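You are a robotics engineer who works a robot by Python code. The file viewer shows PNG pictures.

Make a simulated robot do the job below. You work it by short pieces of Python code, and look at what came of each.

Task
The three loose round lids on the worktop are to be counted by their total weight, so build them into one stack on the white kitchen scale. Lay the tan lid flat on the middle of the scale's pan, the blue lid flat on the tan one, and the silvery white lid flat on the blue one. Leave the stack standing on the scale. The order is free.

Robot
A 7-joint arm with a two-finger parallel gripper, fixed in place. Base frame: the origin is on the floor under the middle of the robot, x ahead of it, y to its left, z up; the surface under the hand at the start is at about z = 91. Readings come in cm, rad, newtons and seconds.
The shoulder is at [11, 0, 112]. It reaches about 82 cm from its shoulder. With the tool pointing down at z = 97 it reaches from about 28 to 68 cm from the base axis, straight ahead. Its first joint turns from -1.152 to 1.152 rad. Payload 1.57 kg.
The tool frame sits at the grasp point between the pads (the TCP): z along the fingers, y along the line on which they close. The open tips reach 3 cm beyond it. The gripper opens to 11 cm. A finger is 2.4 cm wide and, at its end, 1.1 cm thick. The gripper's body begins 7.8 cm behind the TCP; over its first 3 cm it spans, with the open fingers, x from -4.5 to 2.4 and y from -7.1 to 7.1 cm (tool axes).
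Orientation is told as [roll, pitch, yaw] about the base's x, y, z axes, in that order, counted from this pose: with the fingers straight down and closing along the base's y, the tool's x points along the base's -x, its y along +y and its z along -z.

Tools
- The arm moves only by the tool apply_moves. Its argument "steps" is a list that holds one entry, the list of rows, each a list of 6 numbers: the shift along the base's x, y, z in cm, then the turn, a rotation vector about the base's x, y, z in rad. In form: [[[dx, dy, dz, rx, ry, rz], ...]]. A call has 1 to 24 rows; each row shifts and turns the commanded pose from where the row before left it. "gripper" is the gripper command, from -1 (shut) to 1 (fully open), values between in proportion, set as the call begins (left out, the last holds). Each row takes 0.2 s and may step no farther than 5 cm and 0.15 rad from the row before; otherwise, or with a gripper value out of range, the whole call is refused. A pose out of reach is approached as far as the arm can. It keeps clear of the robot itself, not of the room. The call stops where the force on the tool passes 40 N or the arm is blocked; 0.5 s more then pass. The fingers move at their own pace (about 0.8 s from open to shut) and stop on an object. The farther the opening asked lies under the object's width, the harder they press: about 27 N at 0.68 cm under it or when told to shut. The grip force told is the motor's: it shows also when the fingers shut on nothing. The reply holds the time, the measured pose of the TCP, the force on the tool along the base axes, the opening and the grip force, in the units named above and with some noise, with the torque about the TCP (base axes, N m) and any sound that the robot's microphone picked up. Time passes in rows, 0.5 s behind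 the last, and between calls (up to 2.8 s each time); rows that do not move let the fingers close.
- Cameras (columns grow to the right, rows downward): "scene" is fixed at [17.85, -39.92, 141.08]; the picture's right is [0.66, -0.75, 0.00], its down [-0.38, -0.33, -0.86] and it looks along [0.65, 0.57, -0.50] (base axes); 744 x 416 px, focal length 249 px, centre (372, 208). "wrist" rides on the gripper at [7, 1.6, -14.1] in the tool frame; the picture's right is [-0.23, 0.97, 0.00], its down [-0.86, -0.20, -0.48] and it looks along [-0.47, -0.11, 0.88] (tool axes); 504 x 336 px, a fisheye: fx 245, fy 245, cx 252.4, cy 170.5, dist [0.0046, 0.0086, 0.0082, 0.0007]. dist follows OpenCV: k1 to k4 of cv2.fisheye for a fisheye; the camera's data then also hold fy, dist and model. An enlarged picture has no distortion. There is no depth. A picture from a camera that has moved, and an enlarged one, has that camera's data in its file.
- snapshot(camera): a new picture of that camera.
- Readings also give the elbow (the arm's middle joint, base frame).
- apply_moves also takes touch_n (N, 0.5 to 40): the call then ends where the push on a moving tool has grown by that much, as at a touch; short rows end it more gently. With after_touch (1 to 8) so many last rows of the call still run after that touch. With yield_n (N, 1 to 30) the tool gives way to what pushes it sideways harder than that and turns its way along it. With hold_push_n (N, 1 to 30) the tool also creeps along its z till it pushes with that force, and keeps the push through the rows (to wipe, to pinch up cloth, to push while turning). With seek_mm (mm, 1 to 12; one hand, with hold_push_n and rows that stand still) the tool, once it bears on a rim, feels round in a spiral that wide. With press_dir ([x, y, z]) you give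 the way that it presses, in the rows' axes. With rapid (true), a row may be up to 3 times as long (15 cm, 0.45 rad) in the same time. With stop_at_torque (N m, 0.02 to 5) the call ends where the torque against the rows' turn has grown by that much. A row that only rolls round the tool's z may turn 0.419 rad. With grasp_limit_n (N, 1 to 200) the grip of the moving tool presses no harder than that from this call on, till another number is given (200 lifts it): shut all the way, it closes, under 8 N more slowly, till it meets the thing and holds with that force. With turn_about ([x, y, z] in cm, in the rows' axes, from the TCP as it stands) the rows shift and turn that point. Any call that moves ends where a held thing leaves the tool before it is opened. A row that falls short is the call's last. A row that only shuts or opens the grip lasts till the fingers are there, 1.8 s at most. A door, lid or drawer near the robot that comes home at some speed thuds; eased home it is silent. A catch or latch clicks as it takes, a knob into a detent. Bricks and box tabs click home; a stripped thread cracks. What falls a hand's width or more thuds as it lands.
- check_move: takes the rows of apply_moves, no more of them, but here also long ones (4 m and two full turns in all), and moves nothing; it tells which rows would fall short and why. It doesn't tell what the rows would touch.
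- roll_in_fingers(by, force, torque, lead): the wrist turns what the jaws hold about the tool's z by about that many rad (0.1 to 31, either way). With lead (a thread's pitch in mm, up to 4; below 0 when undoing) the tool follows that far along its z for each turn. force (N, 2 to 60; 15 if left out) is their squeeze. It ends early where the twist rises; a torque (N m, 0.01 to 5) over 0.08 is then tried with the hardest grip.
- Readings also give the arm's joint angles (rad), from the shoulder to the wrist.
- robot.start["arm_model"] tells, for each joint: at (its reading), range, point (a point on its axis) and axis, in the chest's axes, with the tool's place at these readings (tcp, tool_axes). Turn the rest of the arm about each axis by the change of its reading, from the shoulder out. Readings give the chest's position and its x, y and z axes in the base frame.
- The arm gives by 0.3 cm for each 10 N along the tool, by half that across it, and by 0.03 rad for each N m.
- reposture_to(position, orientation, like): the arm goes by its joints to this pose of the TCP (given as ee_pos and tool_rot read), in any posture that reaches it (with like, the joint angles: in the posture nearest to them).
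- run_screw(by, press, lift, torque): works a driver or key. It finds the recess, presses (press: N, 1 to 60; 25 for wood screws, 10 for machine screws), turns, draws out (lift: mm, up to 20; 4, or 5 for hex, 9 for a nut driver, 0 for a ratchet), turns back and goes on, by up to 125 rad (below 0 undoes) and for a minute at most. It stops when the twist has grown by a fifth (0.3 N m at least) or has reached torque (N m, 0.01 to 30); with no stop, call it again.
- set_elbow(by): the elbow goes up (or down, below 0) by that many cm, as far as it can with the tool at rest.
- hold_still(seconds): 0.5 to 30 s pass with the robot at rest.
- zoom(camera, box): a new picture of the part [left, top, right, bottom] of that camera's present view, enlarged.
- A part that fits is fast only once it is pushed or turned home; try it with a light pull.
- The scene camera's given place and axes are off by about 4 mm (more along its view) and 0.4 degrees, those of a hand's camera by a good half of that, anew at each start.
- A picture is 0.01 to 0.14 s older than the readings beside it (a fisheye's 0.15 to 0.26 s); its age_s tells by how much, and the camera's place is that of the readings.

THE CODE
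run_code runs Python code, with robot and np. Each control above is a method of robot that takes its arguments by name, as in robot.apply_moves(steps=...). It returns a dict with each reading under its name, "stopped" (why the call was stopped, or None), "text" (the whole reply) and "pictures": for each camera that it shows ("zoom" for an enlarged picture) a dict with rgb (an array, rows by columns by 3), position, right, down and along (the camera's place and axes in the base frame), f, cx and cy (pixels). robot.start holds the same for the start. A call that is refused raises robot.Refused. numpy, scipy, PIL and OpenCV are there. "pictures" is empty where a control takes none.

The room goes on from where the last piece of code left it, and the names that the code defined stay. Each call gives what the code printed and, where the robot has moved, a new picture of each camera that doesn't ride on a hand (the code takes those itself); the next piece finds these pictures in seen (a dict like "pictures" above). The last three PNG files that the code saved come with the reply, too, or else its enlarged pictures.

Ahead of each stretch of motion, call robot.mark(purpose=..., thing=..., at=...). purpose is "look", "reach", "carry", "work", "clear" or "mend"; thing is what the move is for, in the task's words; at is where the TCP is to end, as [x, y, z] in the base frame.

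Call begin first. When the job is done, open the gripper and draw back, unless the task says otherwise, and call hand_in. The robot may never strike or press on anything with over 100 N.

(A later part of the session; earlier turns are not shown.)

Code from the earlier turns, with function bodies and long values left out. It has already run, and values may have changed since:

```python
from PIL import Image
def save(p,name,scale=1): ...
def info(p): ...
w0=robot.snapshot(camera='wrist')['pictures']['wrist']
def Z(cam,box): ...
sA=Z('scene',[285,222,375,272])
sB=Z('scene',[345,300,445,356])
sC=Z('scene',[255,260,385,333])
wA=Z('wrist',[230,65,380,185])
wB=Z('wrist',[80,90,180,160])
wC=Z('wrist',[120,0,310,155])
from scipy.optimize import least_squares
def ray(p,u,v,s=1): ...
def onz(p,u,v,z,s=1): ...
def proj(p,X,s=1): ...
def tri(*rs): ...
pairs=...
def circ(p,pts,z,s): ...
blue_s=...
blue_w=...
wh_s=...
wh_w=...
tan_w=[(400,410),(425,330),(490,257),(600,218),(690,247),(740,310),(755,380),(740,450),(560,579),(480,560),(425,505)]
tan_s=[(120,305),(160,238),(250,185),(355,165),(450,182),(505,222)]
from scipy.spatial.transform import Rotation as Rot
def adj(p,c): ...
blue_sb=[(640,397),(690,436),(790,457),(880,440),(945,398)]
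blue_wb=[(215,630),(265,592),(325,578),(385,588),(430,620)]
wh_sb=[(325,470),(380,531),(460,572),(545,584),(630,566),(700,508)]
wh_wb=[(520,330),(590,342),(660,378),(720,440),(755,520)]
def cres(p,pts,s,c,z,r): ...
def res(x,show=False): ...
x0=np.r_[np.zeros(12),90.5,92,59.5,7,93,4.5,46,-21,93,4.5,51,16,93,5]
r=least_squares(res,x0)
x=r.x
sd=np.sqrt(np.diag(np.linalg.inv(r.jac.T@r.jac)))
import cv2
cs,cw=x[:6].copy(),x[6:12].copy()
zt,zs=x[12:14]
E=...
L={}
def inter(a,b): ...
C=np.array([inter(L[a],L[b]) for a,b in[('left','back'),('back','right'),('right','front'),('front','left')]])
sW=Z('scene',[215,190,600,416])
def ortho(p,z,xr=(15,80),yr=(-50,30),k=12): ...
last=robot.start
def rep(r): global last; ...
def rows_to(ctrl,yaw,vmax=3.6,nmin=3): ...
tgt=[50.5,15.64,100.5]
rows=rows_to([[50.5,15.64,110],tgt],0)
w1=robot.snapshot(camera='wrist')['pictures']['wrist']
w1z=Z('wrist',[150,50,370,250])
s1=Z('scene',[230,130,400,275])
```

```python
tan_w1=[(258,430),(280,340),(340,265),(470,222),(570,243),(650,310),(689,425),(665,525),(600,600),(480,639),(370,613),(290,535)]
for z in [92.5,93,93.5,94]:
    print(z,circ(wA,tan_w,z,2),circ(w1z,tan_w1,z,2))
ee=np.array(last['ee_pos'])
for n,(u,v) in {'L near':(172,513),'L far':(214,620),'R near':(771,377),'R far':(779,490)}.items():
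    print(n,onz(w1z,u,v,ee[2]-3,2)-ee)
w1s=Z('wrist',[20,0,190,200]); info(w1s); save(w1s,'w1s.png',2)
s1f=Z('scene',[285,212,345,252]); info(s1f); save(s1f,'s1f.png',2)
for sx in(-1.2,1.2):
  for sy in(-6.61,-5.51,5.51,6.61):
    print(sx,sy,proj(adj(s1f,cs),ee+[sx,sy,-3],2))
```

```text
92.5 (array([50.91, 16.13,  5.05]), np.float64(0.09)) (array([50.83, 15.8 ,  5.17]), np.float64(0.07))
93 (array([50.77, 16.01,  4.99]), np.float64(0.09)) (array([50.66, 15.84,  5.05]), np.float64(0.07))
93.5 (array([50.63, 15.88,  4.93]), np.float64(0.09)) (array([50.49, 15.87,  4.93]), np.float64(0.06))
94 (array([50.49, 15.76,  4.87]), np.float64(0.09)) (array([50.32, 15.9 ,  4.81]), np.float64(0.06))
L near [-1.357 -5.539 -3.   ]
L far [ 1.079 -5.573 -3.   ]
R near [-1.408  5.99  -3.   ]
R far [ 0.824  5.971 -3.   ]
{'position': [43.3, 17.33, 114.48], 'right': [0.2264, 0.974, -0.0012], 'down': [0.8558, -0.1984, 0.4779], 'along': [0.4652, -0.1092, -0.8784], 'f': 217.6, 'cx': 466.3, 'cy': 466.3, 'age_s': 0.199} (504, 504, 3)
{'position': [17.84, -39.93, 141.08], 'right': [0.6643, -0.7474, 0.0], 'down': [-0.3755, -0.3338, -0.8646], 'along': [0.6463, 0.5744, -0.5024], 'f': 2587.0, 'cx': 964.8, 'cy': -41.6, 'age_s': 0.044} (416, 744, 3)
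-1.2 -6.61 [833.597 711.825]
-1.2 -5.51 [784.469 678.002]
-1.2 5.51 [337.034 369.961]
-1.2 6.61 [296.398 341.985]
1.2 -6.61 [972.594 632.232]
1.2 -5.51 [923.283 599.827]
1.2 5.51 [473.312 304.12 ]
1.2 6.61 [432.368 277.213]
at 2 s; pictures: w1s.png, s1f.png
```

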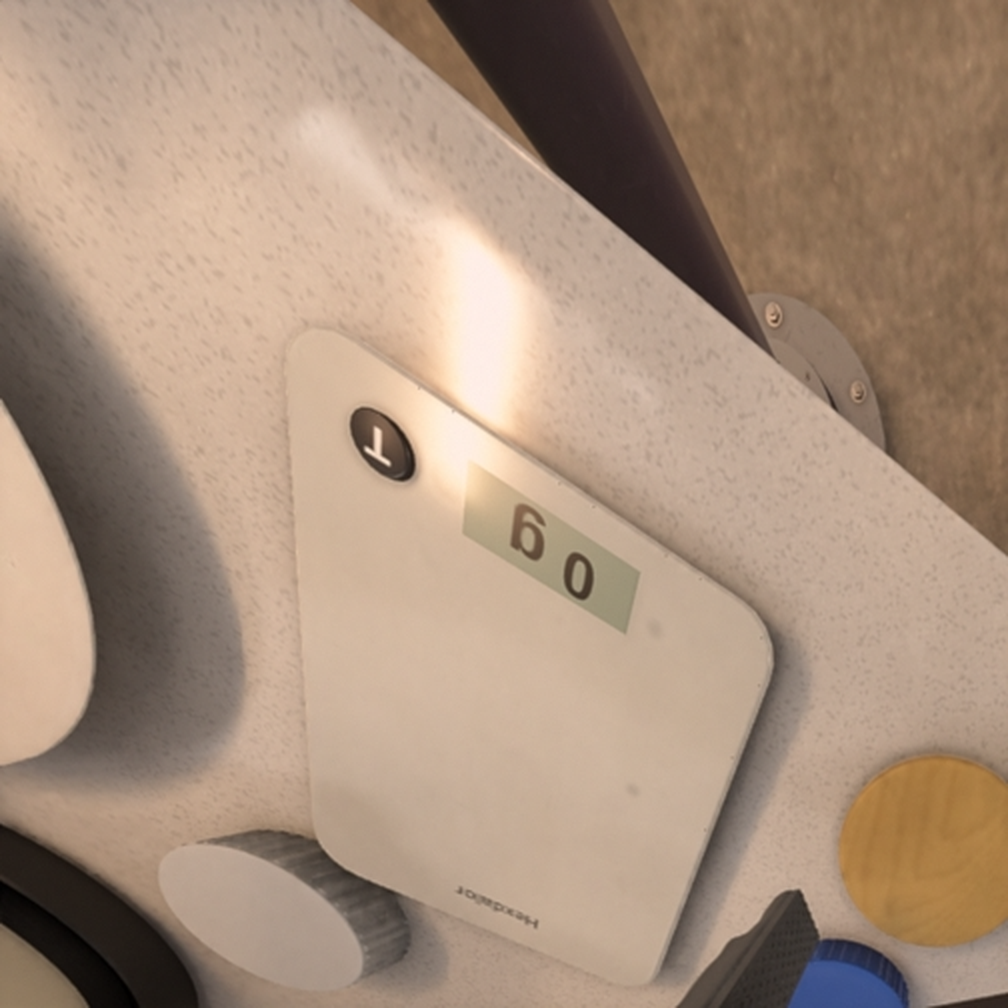

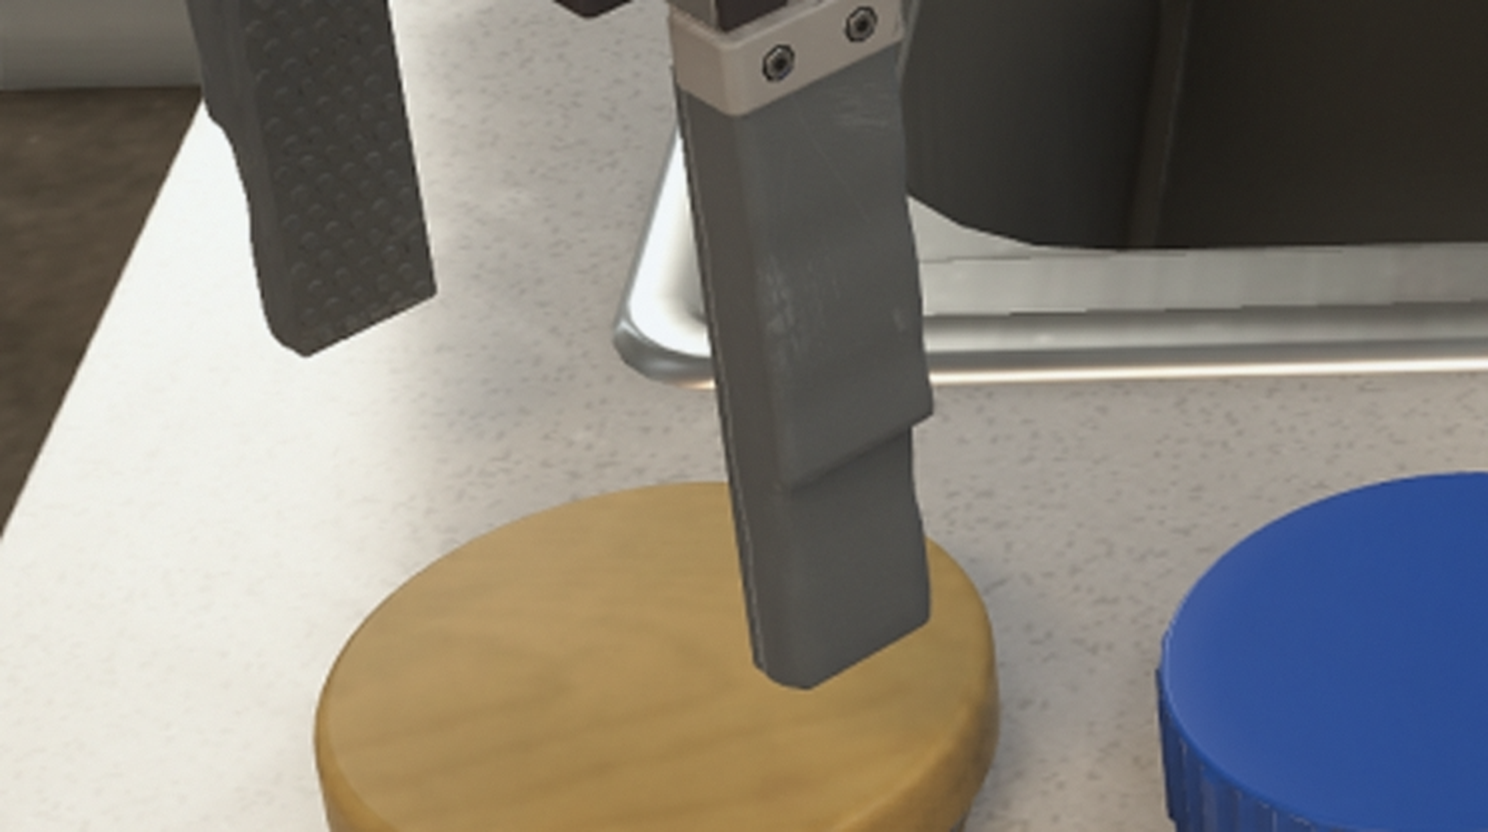

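```python
def adjw(p,c):
    M=np.c_[p['right'],p['down'],p['along']]
    return adj(p,np.r_[M@c[:3],M@c[3:6]])
ee1=ee.copy(); R1=Rot.from_euler('xyz',last['tool_rot']).as_matrix()
w1s_pts={'d1':(641,573),'d2':(627,634),'d3':(463,534),'spot':(633,790),'spot2':(655,629),'H':(537,925),'r':(457,891)}
blue_w1=[(200,670),(250,671),(310,686),(360,720),(390,765)]
blue_w1b=[(220,623),(270,623),(330,643),(380,683),(408,740)]
def res2(x,show=False):
    cs,cw=x[:6],x[6:12]; zt,zs=x[12:14]; b=x[14:18]; w=x[18:22]; t=x[22:26]; tip,ho=x[26:28]; j1=x[28:34]
    S=lambda p:adj(p,cs); W=lambda p:adjw(p,cw); W0=lambda p:adj(adjw(p,cw),j1)
    R=[cs[:3]/0.45,cs[3:]/0.007,cw[:3]/0.25,cw[3:]/0.004,[(zt-91)/0.6,(tip-3)/0.1,(ho-5.55)/0.08],j1[:3]/0.06,j1[3:]/0.0015]
    for k,(a,bb) in pairs.items():
        if k=='T':continue
        R.append((onz(S(sC),*a,zs,1.5)-onz(W0(wC),*bb,zs,2))[:2]/0.06)
        if k in w1s_pts: R.append((onz(W(w1s),*w1s_pts[k],zs,2)-onz(W0(wC),*bb,zs,2))[:2]/0.08)
    for p,pts,s,o,z in[(S(sA),blue_s,1.5,b,b[2]),(W0(wA),blue_w,2,b,b[2]),(S(sA),blue_sb,1.5,b,zt),(W0(wA),blue_wb,2,b,zt),(W(w1z),blue_w1,2,b,b[2]),(W(w1z),blue_w1b,2,b,zt),(S(sB),wh_s,1.5,w,w[2]),(W0(wB),wh_w,2,w,w[2]),(S(sB),wh_sb,1.5,w,zt),(W0(wB),wh_wb,2,w,zt),(S(sA),tan_s,1.5,t,t[2]),(W0(wA),tan_w,2,t,t[2]),(W(w1z),tan_w1,2,t,t[2])]:
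        R.append(cres(p,pts,s,o[:2],z,o[3]+(0.08 if z==zt else 0))/0.06)
    for p,uv,sx,sy in[(W(w1z),(172,513),-1,-1),(W(w1z),(214,620),1,-1),(W(w1z),(771,377),-1,1),(W(w1z),(779,490),1,1),(S(s1f),(306,356),-1,1),(S(s1f),(436,293),1,1)]:
        X=ee1+R1@np.array([sx*1.17,sy*ho,-tip]); R.append((onz(p,*uv,X[2],2)-X)[:2]/0.06)
    if show:
        for r in R: print(np.round(r,1))
    return np.concatenate(R)
r=least_squares(res2,np.r_[x[:26],3,5.55,np.zeros(6)]); x=r.x; res2(x,True)
sd=np.sqrt(np.diag(np.linalg.inv(r.jac.T@r.jac)))
for n,sl in[('cs',slice(0,6)),('cw',slice(6,12)),('z',slice(12,14)),('blue',slice(14,18)),('white',slice(18,22)),('tan',slice(22,26)),('f',slice(26,28))]: print(n,x[sl],sd[sl])
cs,cw=x[:6].copy(),x[6:12].copy(); zt,zs=x[12:14]
for k,pts in E.items():
    P=np.array([onz(adj(adjw(wC,cw),x[28:34]),u,v,zs,2)[:2] for u,v in pts]); m=P.mean(0); d=np.linalg.svd(P-m)[2][0]; L[k]=(m,d)
C=np.array([inter(L[a],L[b]) for a,b in[('left','back'),('back','right'),('right','front'),('front','left')]]); print(C,C.mean(0))
```

```text
[-0.7 -0.2  1.6]
[ 0.6 -1.   0.9]
[-0.4  1.2  1.3]
[ 1.1 -1.1  1.5]
[0.1 0.1 1.9]
[-0.5  0.1 -1. ]
[ 0.1  0.9 -0.7]
[-0.1  0.9]
[0.7 0.5]
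[ 0.3 -0.8]
[0.1 0.1]
[ 0.8 -0.4]
[ 0.5 -0.2]
[0.  0.7]
[-0.   0.2]
[0.5 1.1]
[0.7 0.7]
[0.5 0.7]
[-0.6 -0.8]
[-0.2 -0.5]
[-0.8  0.1]
[ 0.8 -0.3]
[-0.4  0.2  0.5  0.2 -0.6  0.7  1.1 -0.5 -1.1  0.3  1.4 -0.5]
[ 0.1 -0.9 -0.7  0.   0.3  0.3 -0.1 -0.8  0.1  0.9  0.5 -1.3]
[-0.1  0.   0.9  0.6 -0.4]
[-0.7 -0.6 -0.5  0.2  0.5]
[ 1.1  0.5  1.1  0.2 -1.3]
[ 0.2  0.2 -0.5 -1.  -0.6]
[ 0.  -0.1 -0.4  0.2  0.7 -1.   0.2  0.4 -0.3 -0.1 -0.2 -0.4]
[ 1.   1.3  0.6  0.2 -0.4 -0.4 -0.3  0.5  1.3  0.4 -0.6 -1.6]
[-0.2  0.1 -0.1  0.2  0.6 -0.9]
[ 0.1 -0.2 -0.  -0.2 -0.3]
[-0.5 -1.   0.   1.2  0.   0. ]
[ 0.4  0.1  0.   0.4 -0.9 -1.4 -0.3  0.5  1.  -0.2 -1.4]
[ 0.2  0.3  1.2  0.7  0.7  0.3 -0.1 -0.2  0.4  0.1 -0.2 -1.2]
[0.7 0.1]
[ 1.8 -0.7]
[0.8 0.5]
[-1.3 -0. ]
[-0.8  0.1]
[-1.5  0.3]
cs [-0.294 -0.085  0.706  0.005 -0.007  0.006] [0.199 0.216 0.213 0.002 0.002 0.003]
cw [-0.088  0.301  0.322  0.004 -0.004  0.006] [0.051 0.068 0.114 0.002 0.002 0.002]
z [91.05  92.778] [0.115 0.109]
blue [59.226  7.09  93.489  4.411] [0.062 0.047 0.11  0.016]
white [ 45.719 -20.459  93.511   4.418] [0.106 0.108 0.121 0.018]
tan [50.815 15.623 93.282  4.929] [0.043 0.036 0.11  0.023]
f [3.014 5.701] [0.092 0.041]
[[ 43.221 -15.656]
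 [ 55.114  -3.738]
 [ 39.772  11.75 ]
 [ 27.713  -0.12 ]] [41.455 -1.941]
at 2 s; pictures: none, as the robot has not moved
```

```python
tgt=[50.8,15.62,94.55]
robot.mark(purpose='reach',thing='tan lid',at=tgt)
rep(robot.apply_moves(steps=[rows_to([[50.8,15.62,99],tgt],0,vmax=2.0)],touch_n=6))
if last['stopped'] is None and abs(last['ee_pos'][2]-tgt[2])<0.35:
    rep(robot.apply_moves(steps=[[[0]*6]],gripper=-1,grasp_limit_n=20))
w2=Z('wrist',[150,50,370,250]); save(w2,'w2.png',2)
s2=Z('scene',[270,205,370,270]); save(s2,'s2.png',1.5)
```

```text
{'stopped': None, 'clock': 5.1, 'ee_pos': [50.82, 15.53, 94.65], 'tool_rot': [0.0, 0.0, -0.002], 'ft_force': [0.2, -0.3, 0.9], 'torque': [0.03, -0.07, -0.01], 'opening': 11.02, 'gripper_force': 0.0}
{'stopped': None, 'clock': 6.7, 'ee_pos': [50.82, 15.52, 94.65], 'tool_rot': [0.0, 0.0, -0.002], 'ft_force': [0.2, -0.5, 1.0], 'torque': [0.01, 0.03, 0.01], 'opening': 9.88, 'gripper_force': 16.4}
mean force: [0.06, -0.06, 0.09]
at 7 s; pictures: scene, w2.png, s2.png
```

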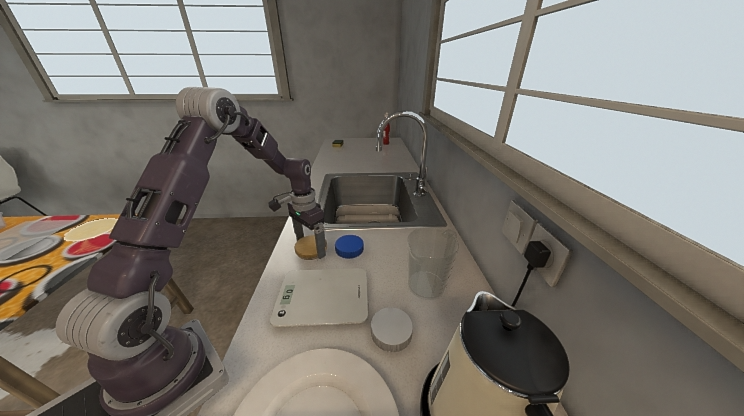

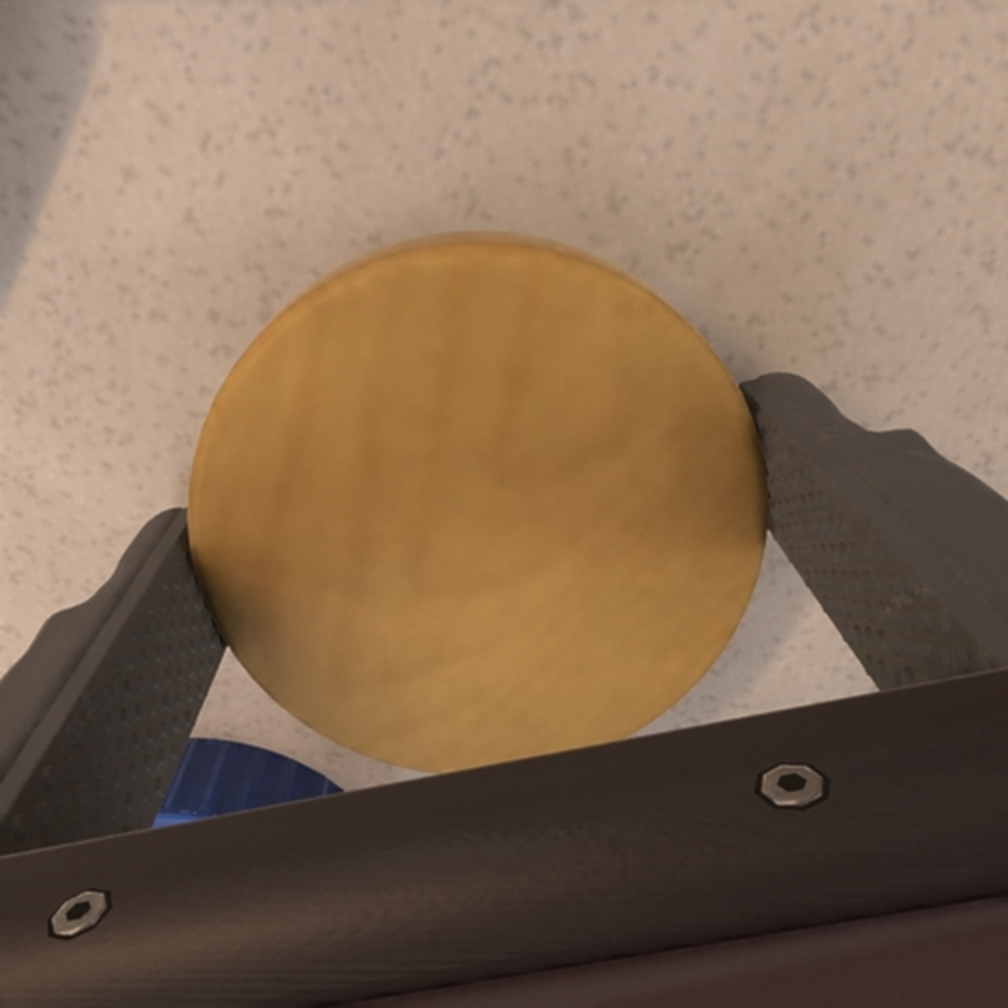

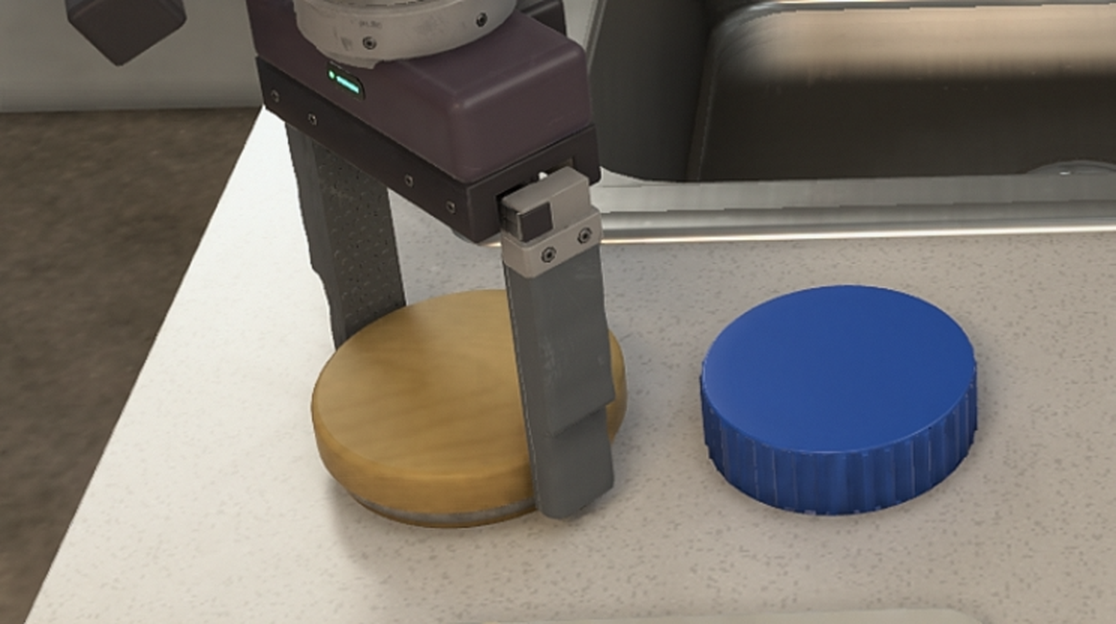

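```python
tan_w2=[(189,510),(212,408),(275,318),(465,243),(600,270),(700,341),(768,500),(745,605),(660,717),(420,771),(310,732),(240,665)]
print(circ(adjw(w2,cw),tan_w2,93.28,2))
PX,PY=41.65,-2.15
robot.mark(purpose='carry',thing='tan lid',at=[PX,PY,96.4])
e=last['ee_pos']
rep(robot.apply_moves(steps=[rows_to([[e[0],e[1],103],[PX,PY,103],[PX,PY,97.4]],0,vmax=3.2)]))
if last['stopped'] is None:
    e=last['ee_pos']
    rep(robot.apply_moves(steps=[[[PX-e[0],PY-e[1],-0.3,0,0,0]]+[[0,0,-0.15,0,0,0]]*8],touch_n=2))
s3=Z('scene',[255,250,385,333]); save(s3,'s3.png',1.5)
w3=Z('wrist',[120,0,400,260]); save(w3,'w3.png',2)
```

```text
(array([51.15, 15.51,  5.05]), np.float64(0.05))
{'stopped': None, 'clock': 9.5, 'ee_pos': [41.66, -2.37, 97.38], 'tool_rot': [0.0, 0.0, 0.0], 'ft_force': [0.7, 0.4, -0.2], 'torque': [-0.02, 0.0, 0.01], 'opening': 9.88, 'gripper_force': 16.1}
{'stopped': "stopped in row 8: the force on the tool changed by as much as was asked; the commanded pose now lies on the row's line, as far along as the tool got", 'clock': 11.5, 'ee_pos': [41.55, -1.91, 96.44], 'tool_rot': [0.0, 0.0, 0.0], 'ft_force': [-0.4, 0.4, -0.2], 'torque': [-0.02, 0.03, 0.04], 'opening': 9.88, 'gripper_force': 16.3}
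at 12 s; pictures: scene, s3.png, w3.png
```

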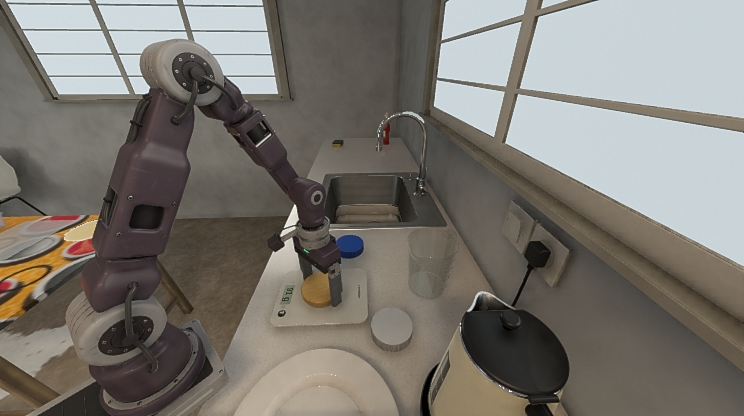

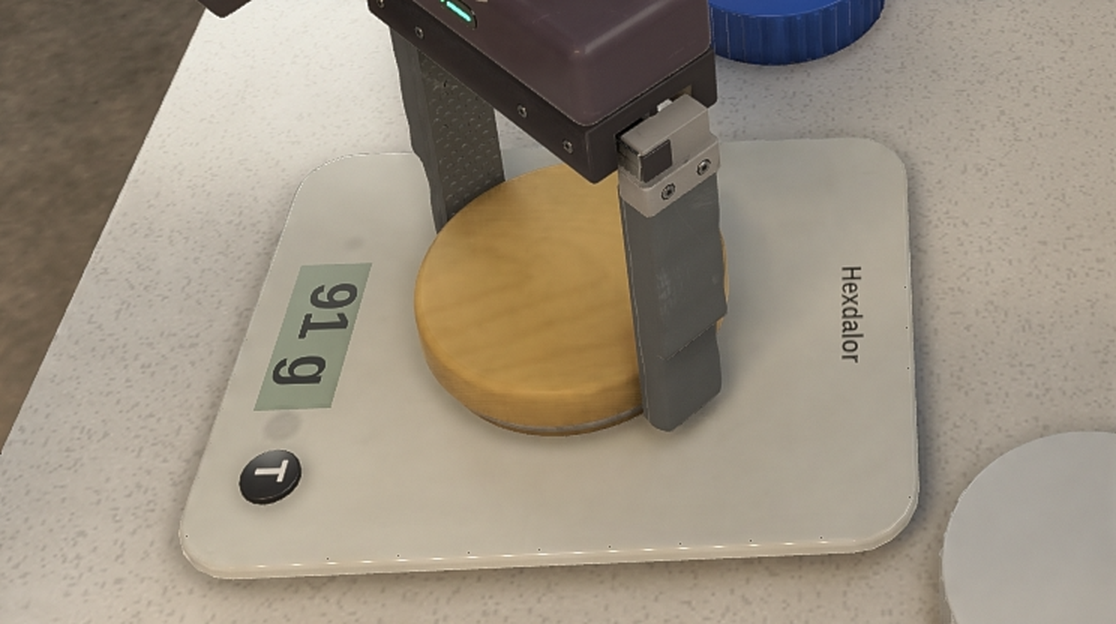

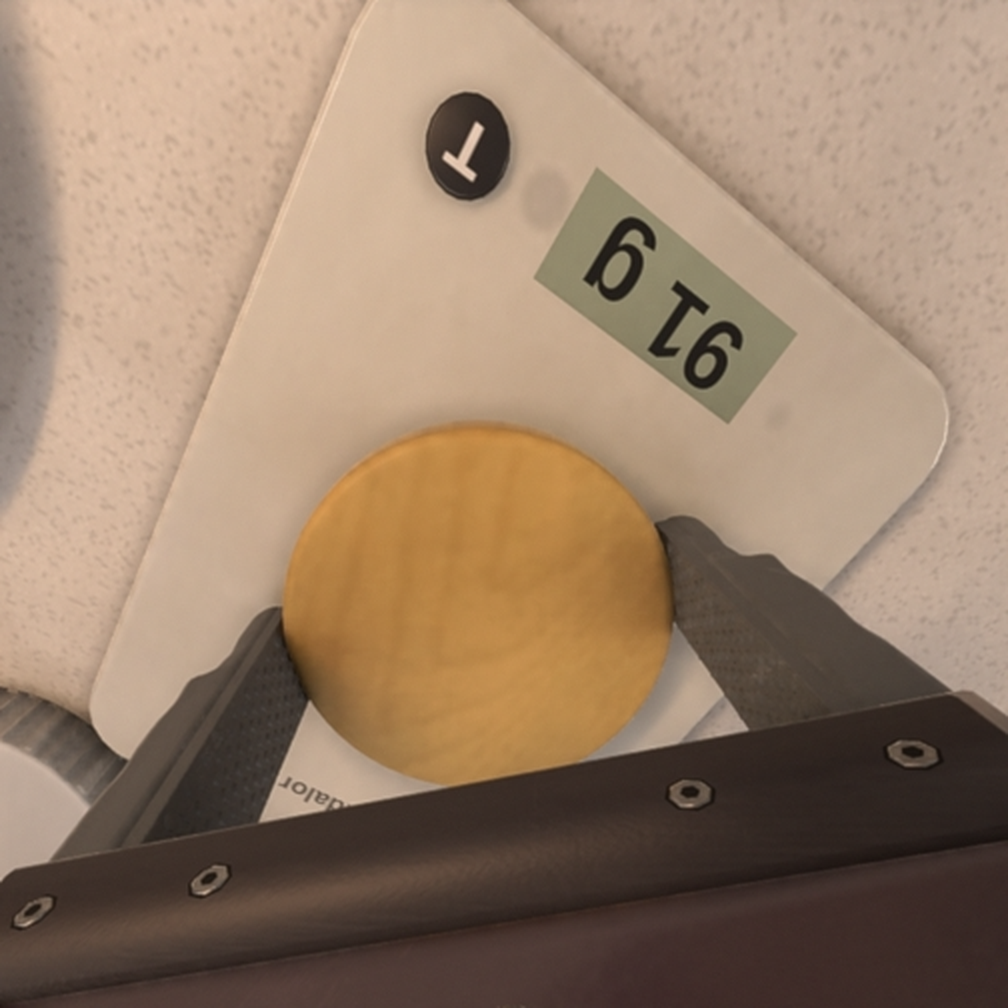

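```python
from math import comb
def arc(end,yaw,up=2.5,top=103,down=0.0,vmax=3.4,start=None):
    p0=np.array(last['ee_pos'] if start is None else start,float); p3=np.array(end,float)
    a=p0+[0,0,up]; b=p3+[0,0,down]
    P=np.array([a,[a[0],a[1],top],[b[0],b[1],top],b]); t=np.linspace(0,1,300)[:,None]
    B=sum(comb(3,i)*t**i*(1-t)**(3-i)*P[i] for i in range(4)); B=np.vstack([p0-[0,0,1e-6],B,p3-[0,0,1e-6]])
    fr=np.r_[0,(3*t**2-2*t**3)[:,0],1]
    s=np.r_[0,np.cumsum(np.linalg.norm(np.diff(B,axis=0),axis=1))]
    rv=(Rot.from_euler('xyz',[0,0,yaw])*Rot.from_euler('xyz',last['tool_rot']).inv()).as_rotvec()
    for N in range(int(np.ceil(s[-1]*1.5/vmax)),25):
        u=np.linspace(0,1,N+1); e=(3*u**2-2*u**3)*s[-1]
        Q=np.stack([np.interp(e,s,B[:,i]) for i in range(3)],1); F=np.interp(e,s,fr)
        if np.diff(F).max()*np.linalg.norm(rv)<0.145: break
    return np.c_[np.diff(Q,axis=0),np.diff(F)[:,None]*rv].tolist()
e=last['ee_pos']; ee_tan_place=np.array(e)
robot.mark(purpose='clear',thing='tan lid',at=[e[0],e[1],e[2]])
rep(robot.apply_moves(steps=[[[0]*6]],gripper=1))
robot.mark(purpose='reach',thing='blue lid',at=[59.25,7.1,94.6])
rep(robot.apply_moves(steps=[arc([59.25,7.1,99],0,up=3,top=104)]))
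w4=Z('wrist',[150,50,370,250]); save(w4,'w4.png',2)
s4=Z('scene',[255,260,385,333]); save(s4,'s4.png',1.5)
```

```text
{'stopped': None, 'clock': 12.1, 'ee_pos': [41.55, -1.91, 96.43], 'tool_rot': [-0.001, 0.0, 0.012], 'ft_force': [-0.1, 0.1, -0.1], 'torque': [-0.03, 0.02, 0.01], 'opening': 11.0, 'gripper_force': 0.1}
mean force: [0.04, -0.48, 0.19]
{'stopped': None, 'clock': 15.0, 'ee_pos': [59.3, 7.07, 99.05], 'tool_rot': [0.002, -0.003, -0.001], 'ft_force': [0.4, -0.3, -0.5], 'torque': [0.03, 0.02, -0.01], 'opening': 11.0, 'gripper_force': 0.0}
at 15 s; pictures: scene, w4.png, s4.png
```

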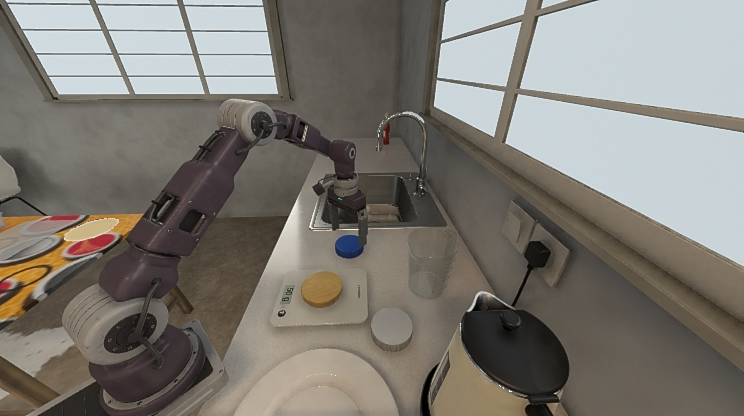

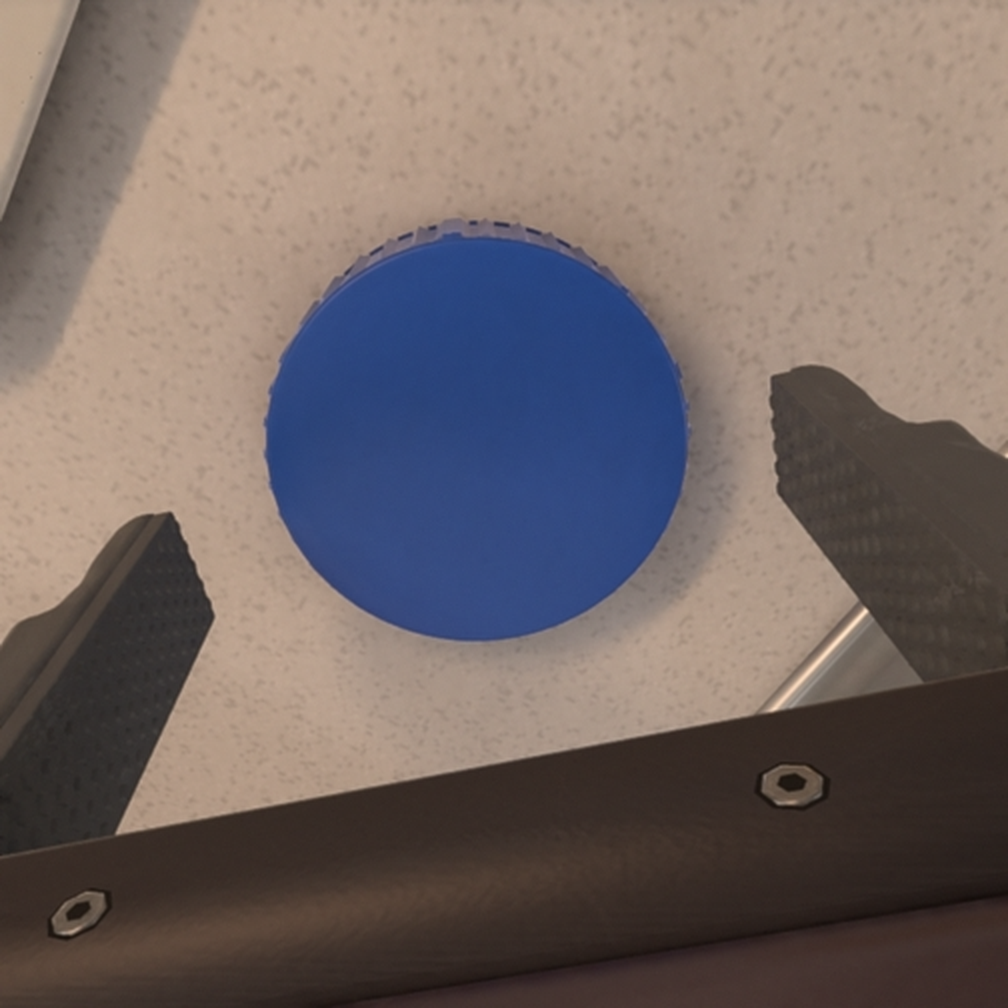

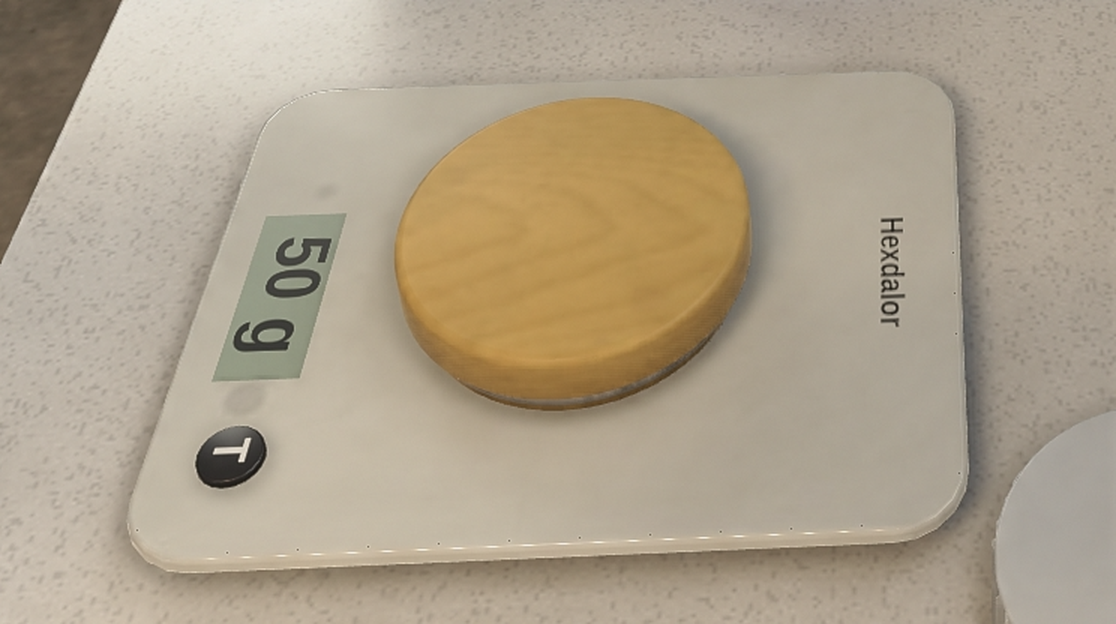

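```python
blue_w4=[(267,440),(290,350),(360,273),(470,237),(570,257),(645,318),(686,430),(665,525),(600,602),(485,641),(380,617),(300,545)]
cb=circ(adjw(w4,cw),blue_w4,93.49,2); print('blue',cb)
tan_s4=[(397,250),(425,185),(500,122),(595,97),(680,116),(730,158)]
tan_s4b=[(480,397),(550,410),(620,399),(680,370)]
for z in(95.0,95.2,95.4): print('tan',z,circ(adj(s4,cs),tan_s4+[(720,282),(640,348),(540,369),(455,346)],z,1.5))
print(circ(adj(s4,cs),tan_s4b,92.8,1.5))
tgt=[cb[0][0],cb[0][1],94.6]
assert np.hypot(tgt[0]-59.25,tgt[1]-7.1)<0.4
robot.mark(purpose='reach',thing='blue lid',at=[float(v) for v in tgt])
rep(robot.apply_moves(steps=[rows_to([tgt],0,vmax=1.5)]))
if last['stopped'] is None and abs(last['ee_pos'][2]-tgt[2])<0.35:
    rep(robot.apply_moves(steps=[[[0]*6]],gripper=-1,grasp_limit_n=15))
w5=Z('wrist',[150,50,370,250]); save(w5,'w5.png',2)
s5=Z('scene',[300,205,400,270]); save(s5,'s5.png',1.5)
```

```text
blue (array([59.55,  7.3 ,  4.49]), np.float64(0.04))
tan 95.0 (array([41.65, -1.91,  4.95]), np.float64(0.13))
tan 95.2 (array([41.55, -2.07,  4.93]), np.float64(0.13))
tan 95.4 (array([41.45, -2.23,  4.91]), np.float64(0.13))
(array([41.89, -1.58,  4.96]), np.float64(0.0))
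{'stopped': None, 'clock': 16.3, 'ee_pos': [59.55, 7.32, 94.81], 'tool_rot': [-0.004, 0.003, -0.003], 'ft_force': [0.6, 0.3, 0.1], 'torque': [0.02, 0.02, 0.01], 'opening': 11.0, 'gripper_force': 0.0}
{'stopped': None, 'clock': 17.8, 'ee_pos': [59.55, 7.32, 94.81], 'tool_rot': [-0.004, 0.003, -0.003], 'ft_force': [-0.5, -0.7, -0.3], 'torque': [0.04, 0.05, -0.04], 'opening': 8.93, 'gripper_force': 12.9}
mean force: [0.09, -0.08, -0.05]
at 18 s; pictures: scene, w5.png, s5.png
```

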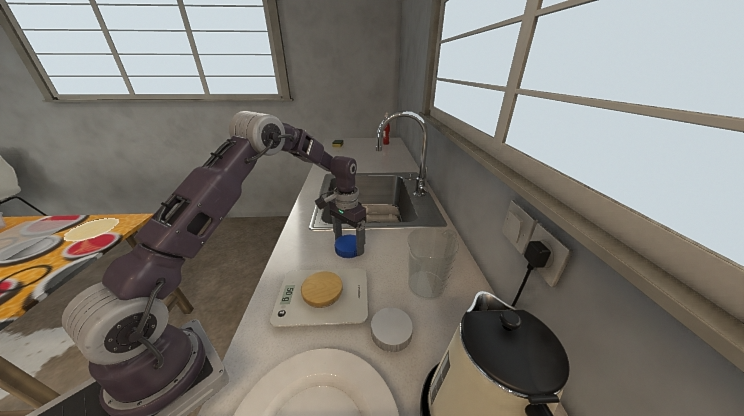

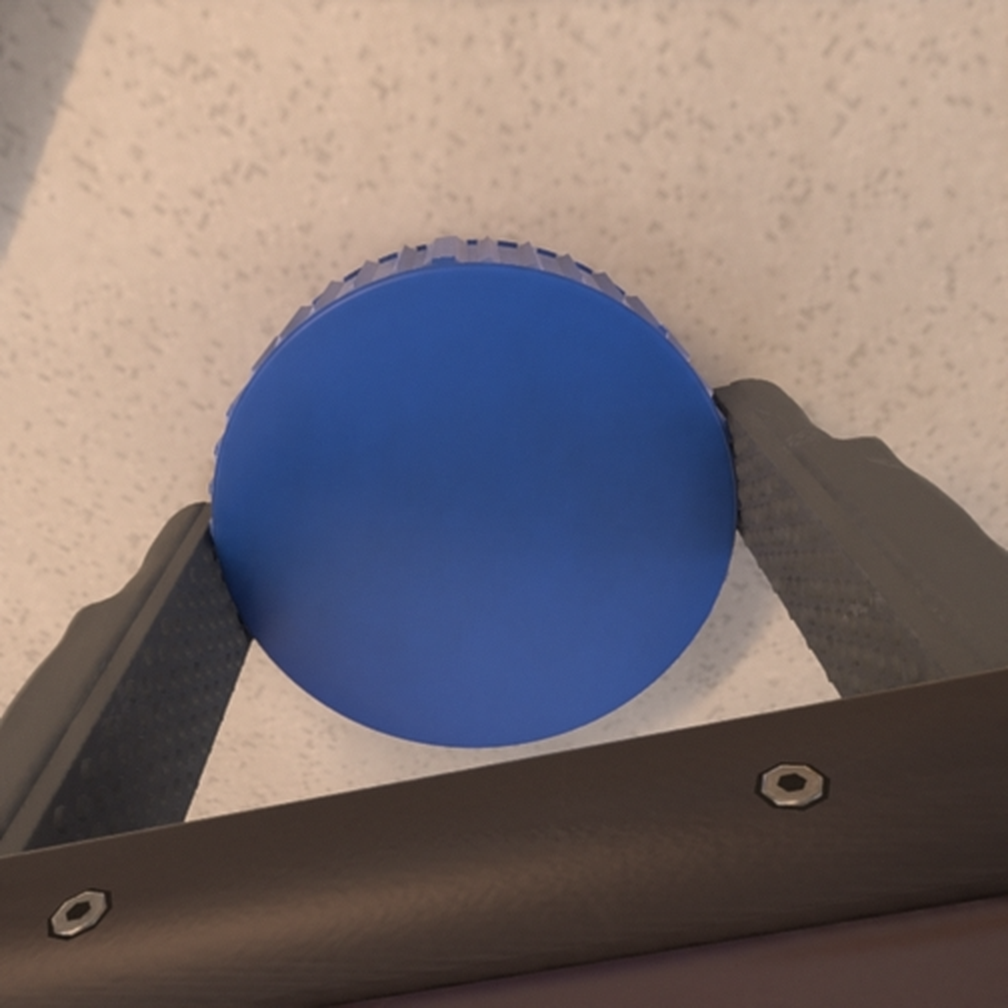

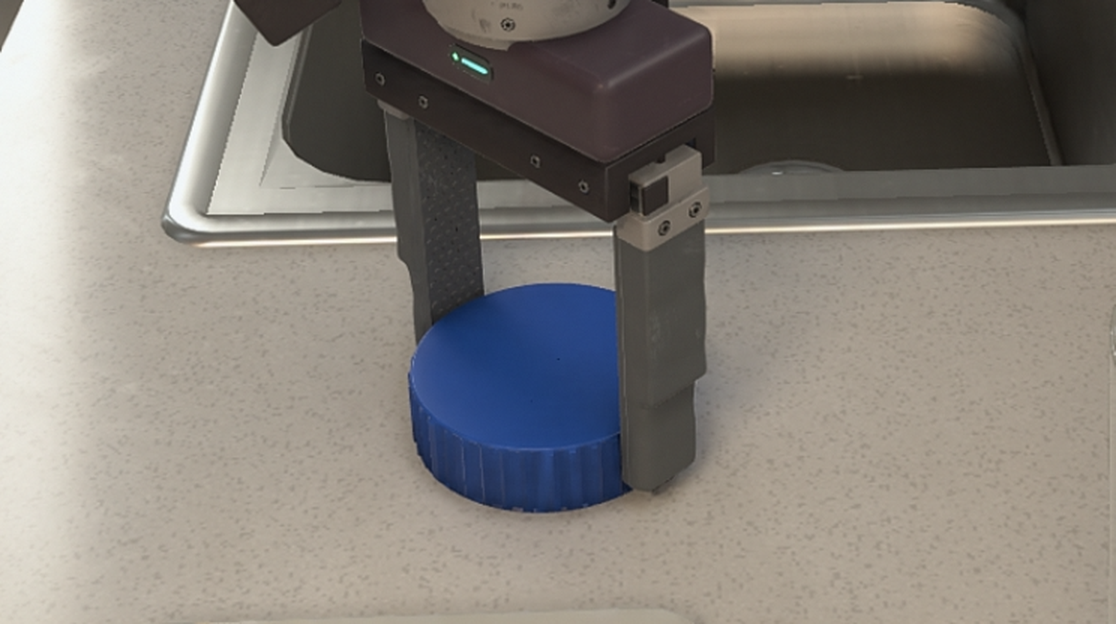

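```python
blue_w5=[(214,500),(238,405),(305,320),(390,274),(480,263),(580,285),(665,337),(720,415),(736,500),(712,600),(640,692),(560,736),(470,747),(370,727),(290,679)]
eeb=np.array(last['ee_pos'])
for z in(93.3,93.5,93.7,93.9):
    print(z,'blue',circ(adjw(w5,cw),blue_w5,z,2)[0]-[eeb[0],eeb[1],0],'tan',circ(adjw(w2,cw),tan_w2,z,2)[0]-[50.82,15.52,0])
BX,BY=41.68,-1.93
robot.mark(purpose='carry',thing='blue lid',at=[BX,BY,99.0])
rep(robot.apply_moves(steps=[arc([BX,BY,100.1],0,up=2.0,top=104.5,vmax=3.2)]))
w6=Z('wrist',[150,50,370,250]); save(w6,'w6.png',2)
s6=Z('scene',[275,250,375,320]); save(s6,'s6.png',1.5)
```

```text
93.3 blue [-0.01  0.03  4.54] tan [ 0.32 -0.01  5.04]
93.5 blue [-0.1   0.05  4.48] tan [0.23 0.01 4.98]
93.7 blue [-0.18  0.07  4.42] tan [0.14 0.03 4.91]
93.9 blue [-0.27  0.09  4.36] tan [0.05 0.05 4.85]
{'stopped': None, 'clock': 20.8, 'ee_pos': [41.56, -1.9, 99.78], 'tool_rot': [0.006, 0.0, 0.0], 'ft_force': [0.1, 0.3, 0.4], 'torque': [0.02, -0.02, -0.01], 'opening': 8.92, 'gripper_force': 13.5}
at 21 s; pictures: scene, w6.png, s6.png
```

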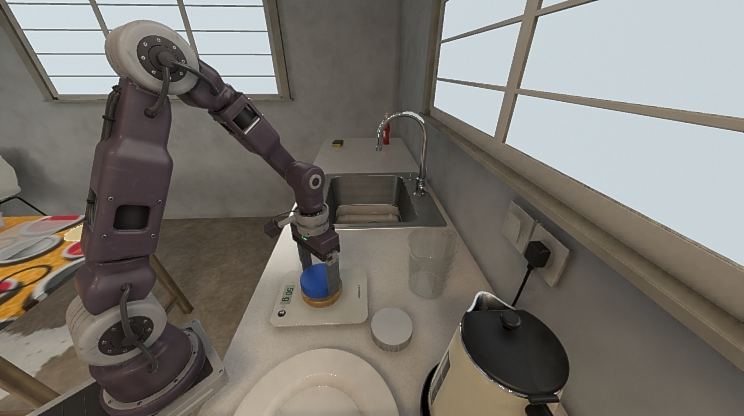

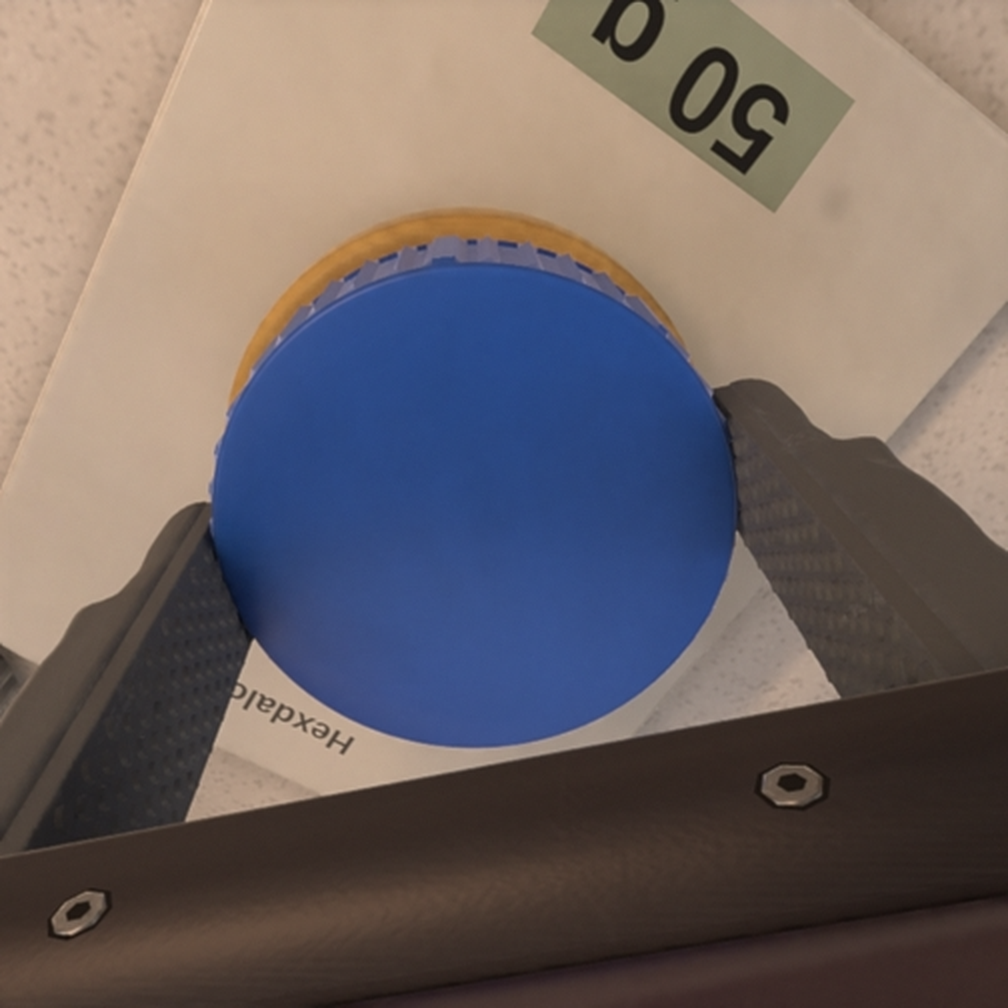

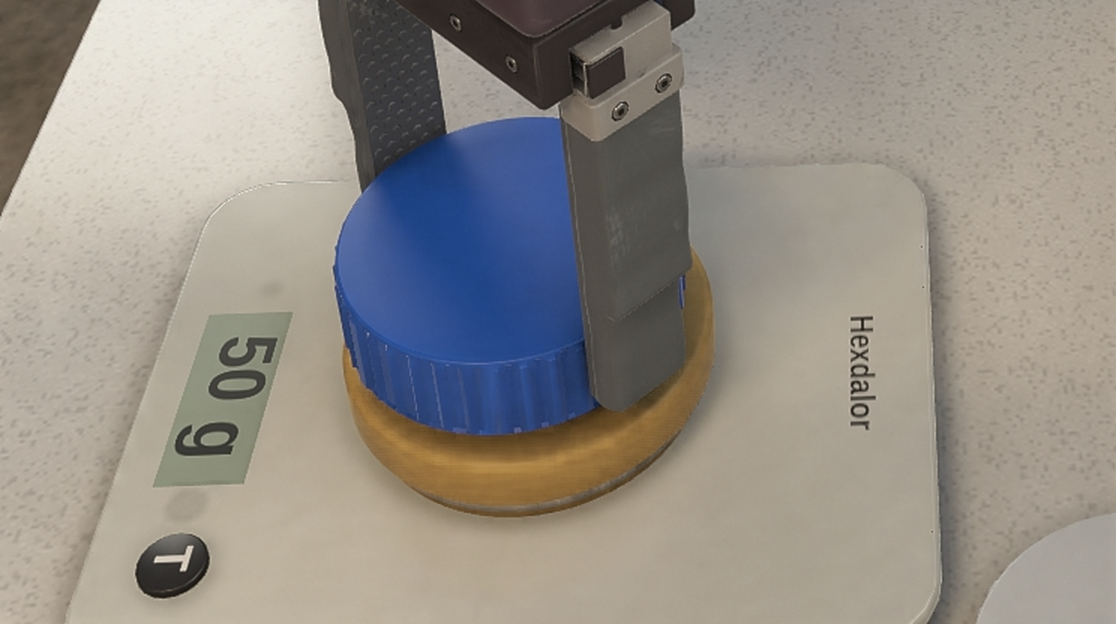

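```python
robot.mark(purpose='carry',thing='blue lid',at=[41.87,-1.93,99.0])
rep(robot.apply_moves(steps=[[[0.18,-0.02,-0.15,-0.003,0,0],[0.12,-0.01,-0.15,-0.003,0,0]]+[[0,0,-0.13,0,0,0]]*8],touch_n=2))
w7=Z('wrist',[150,50,370,250]); save(w7,'w7.png',2)
s7=Z('scene',[275,250,375,320]); save(s7,'s7.png',1.5)
sJ=Z('scene',[380,215,540,345]); save(sJ,'sJ.png',2); info(sJ)
```

```text
{'stopped': "stopped in row 8: the force on the tool changed by as much as was asked; the commanded pose now lies on the row's line, as far along as the tool got", 'clock': 22.9, 'ee_pos': [41.84, -1.92, 99.15], 'tool_rot': [-0.003, -0.003, 0.0], 'ft_force': [-0.6, -0.6, 0.5], 'torque': [0.01, 0.01, 0.0], 'opening': 8.92, 'gripper_force': 13.2}
{'position': [17.84, -39.93, 141.08], 'right': [0.6643, -0.7474, 0.0], 'down': [-0.3755, -0.3337, -0.8647], 'along': [0.6463, 0.5744, -0.5024], 'f': 796.0, 'cx': 90.4, 'cy': -22.4, 'age_s': 0.016} (416, 744, 3)
at 23 s; pictures: scene, w7.png, s7.png, sJ.png
```

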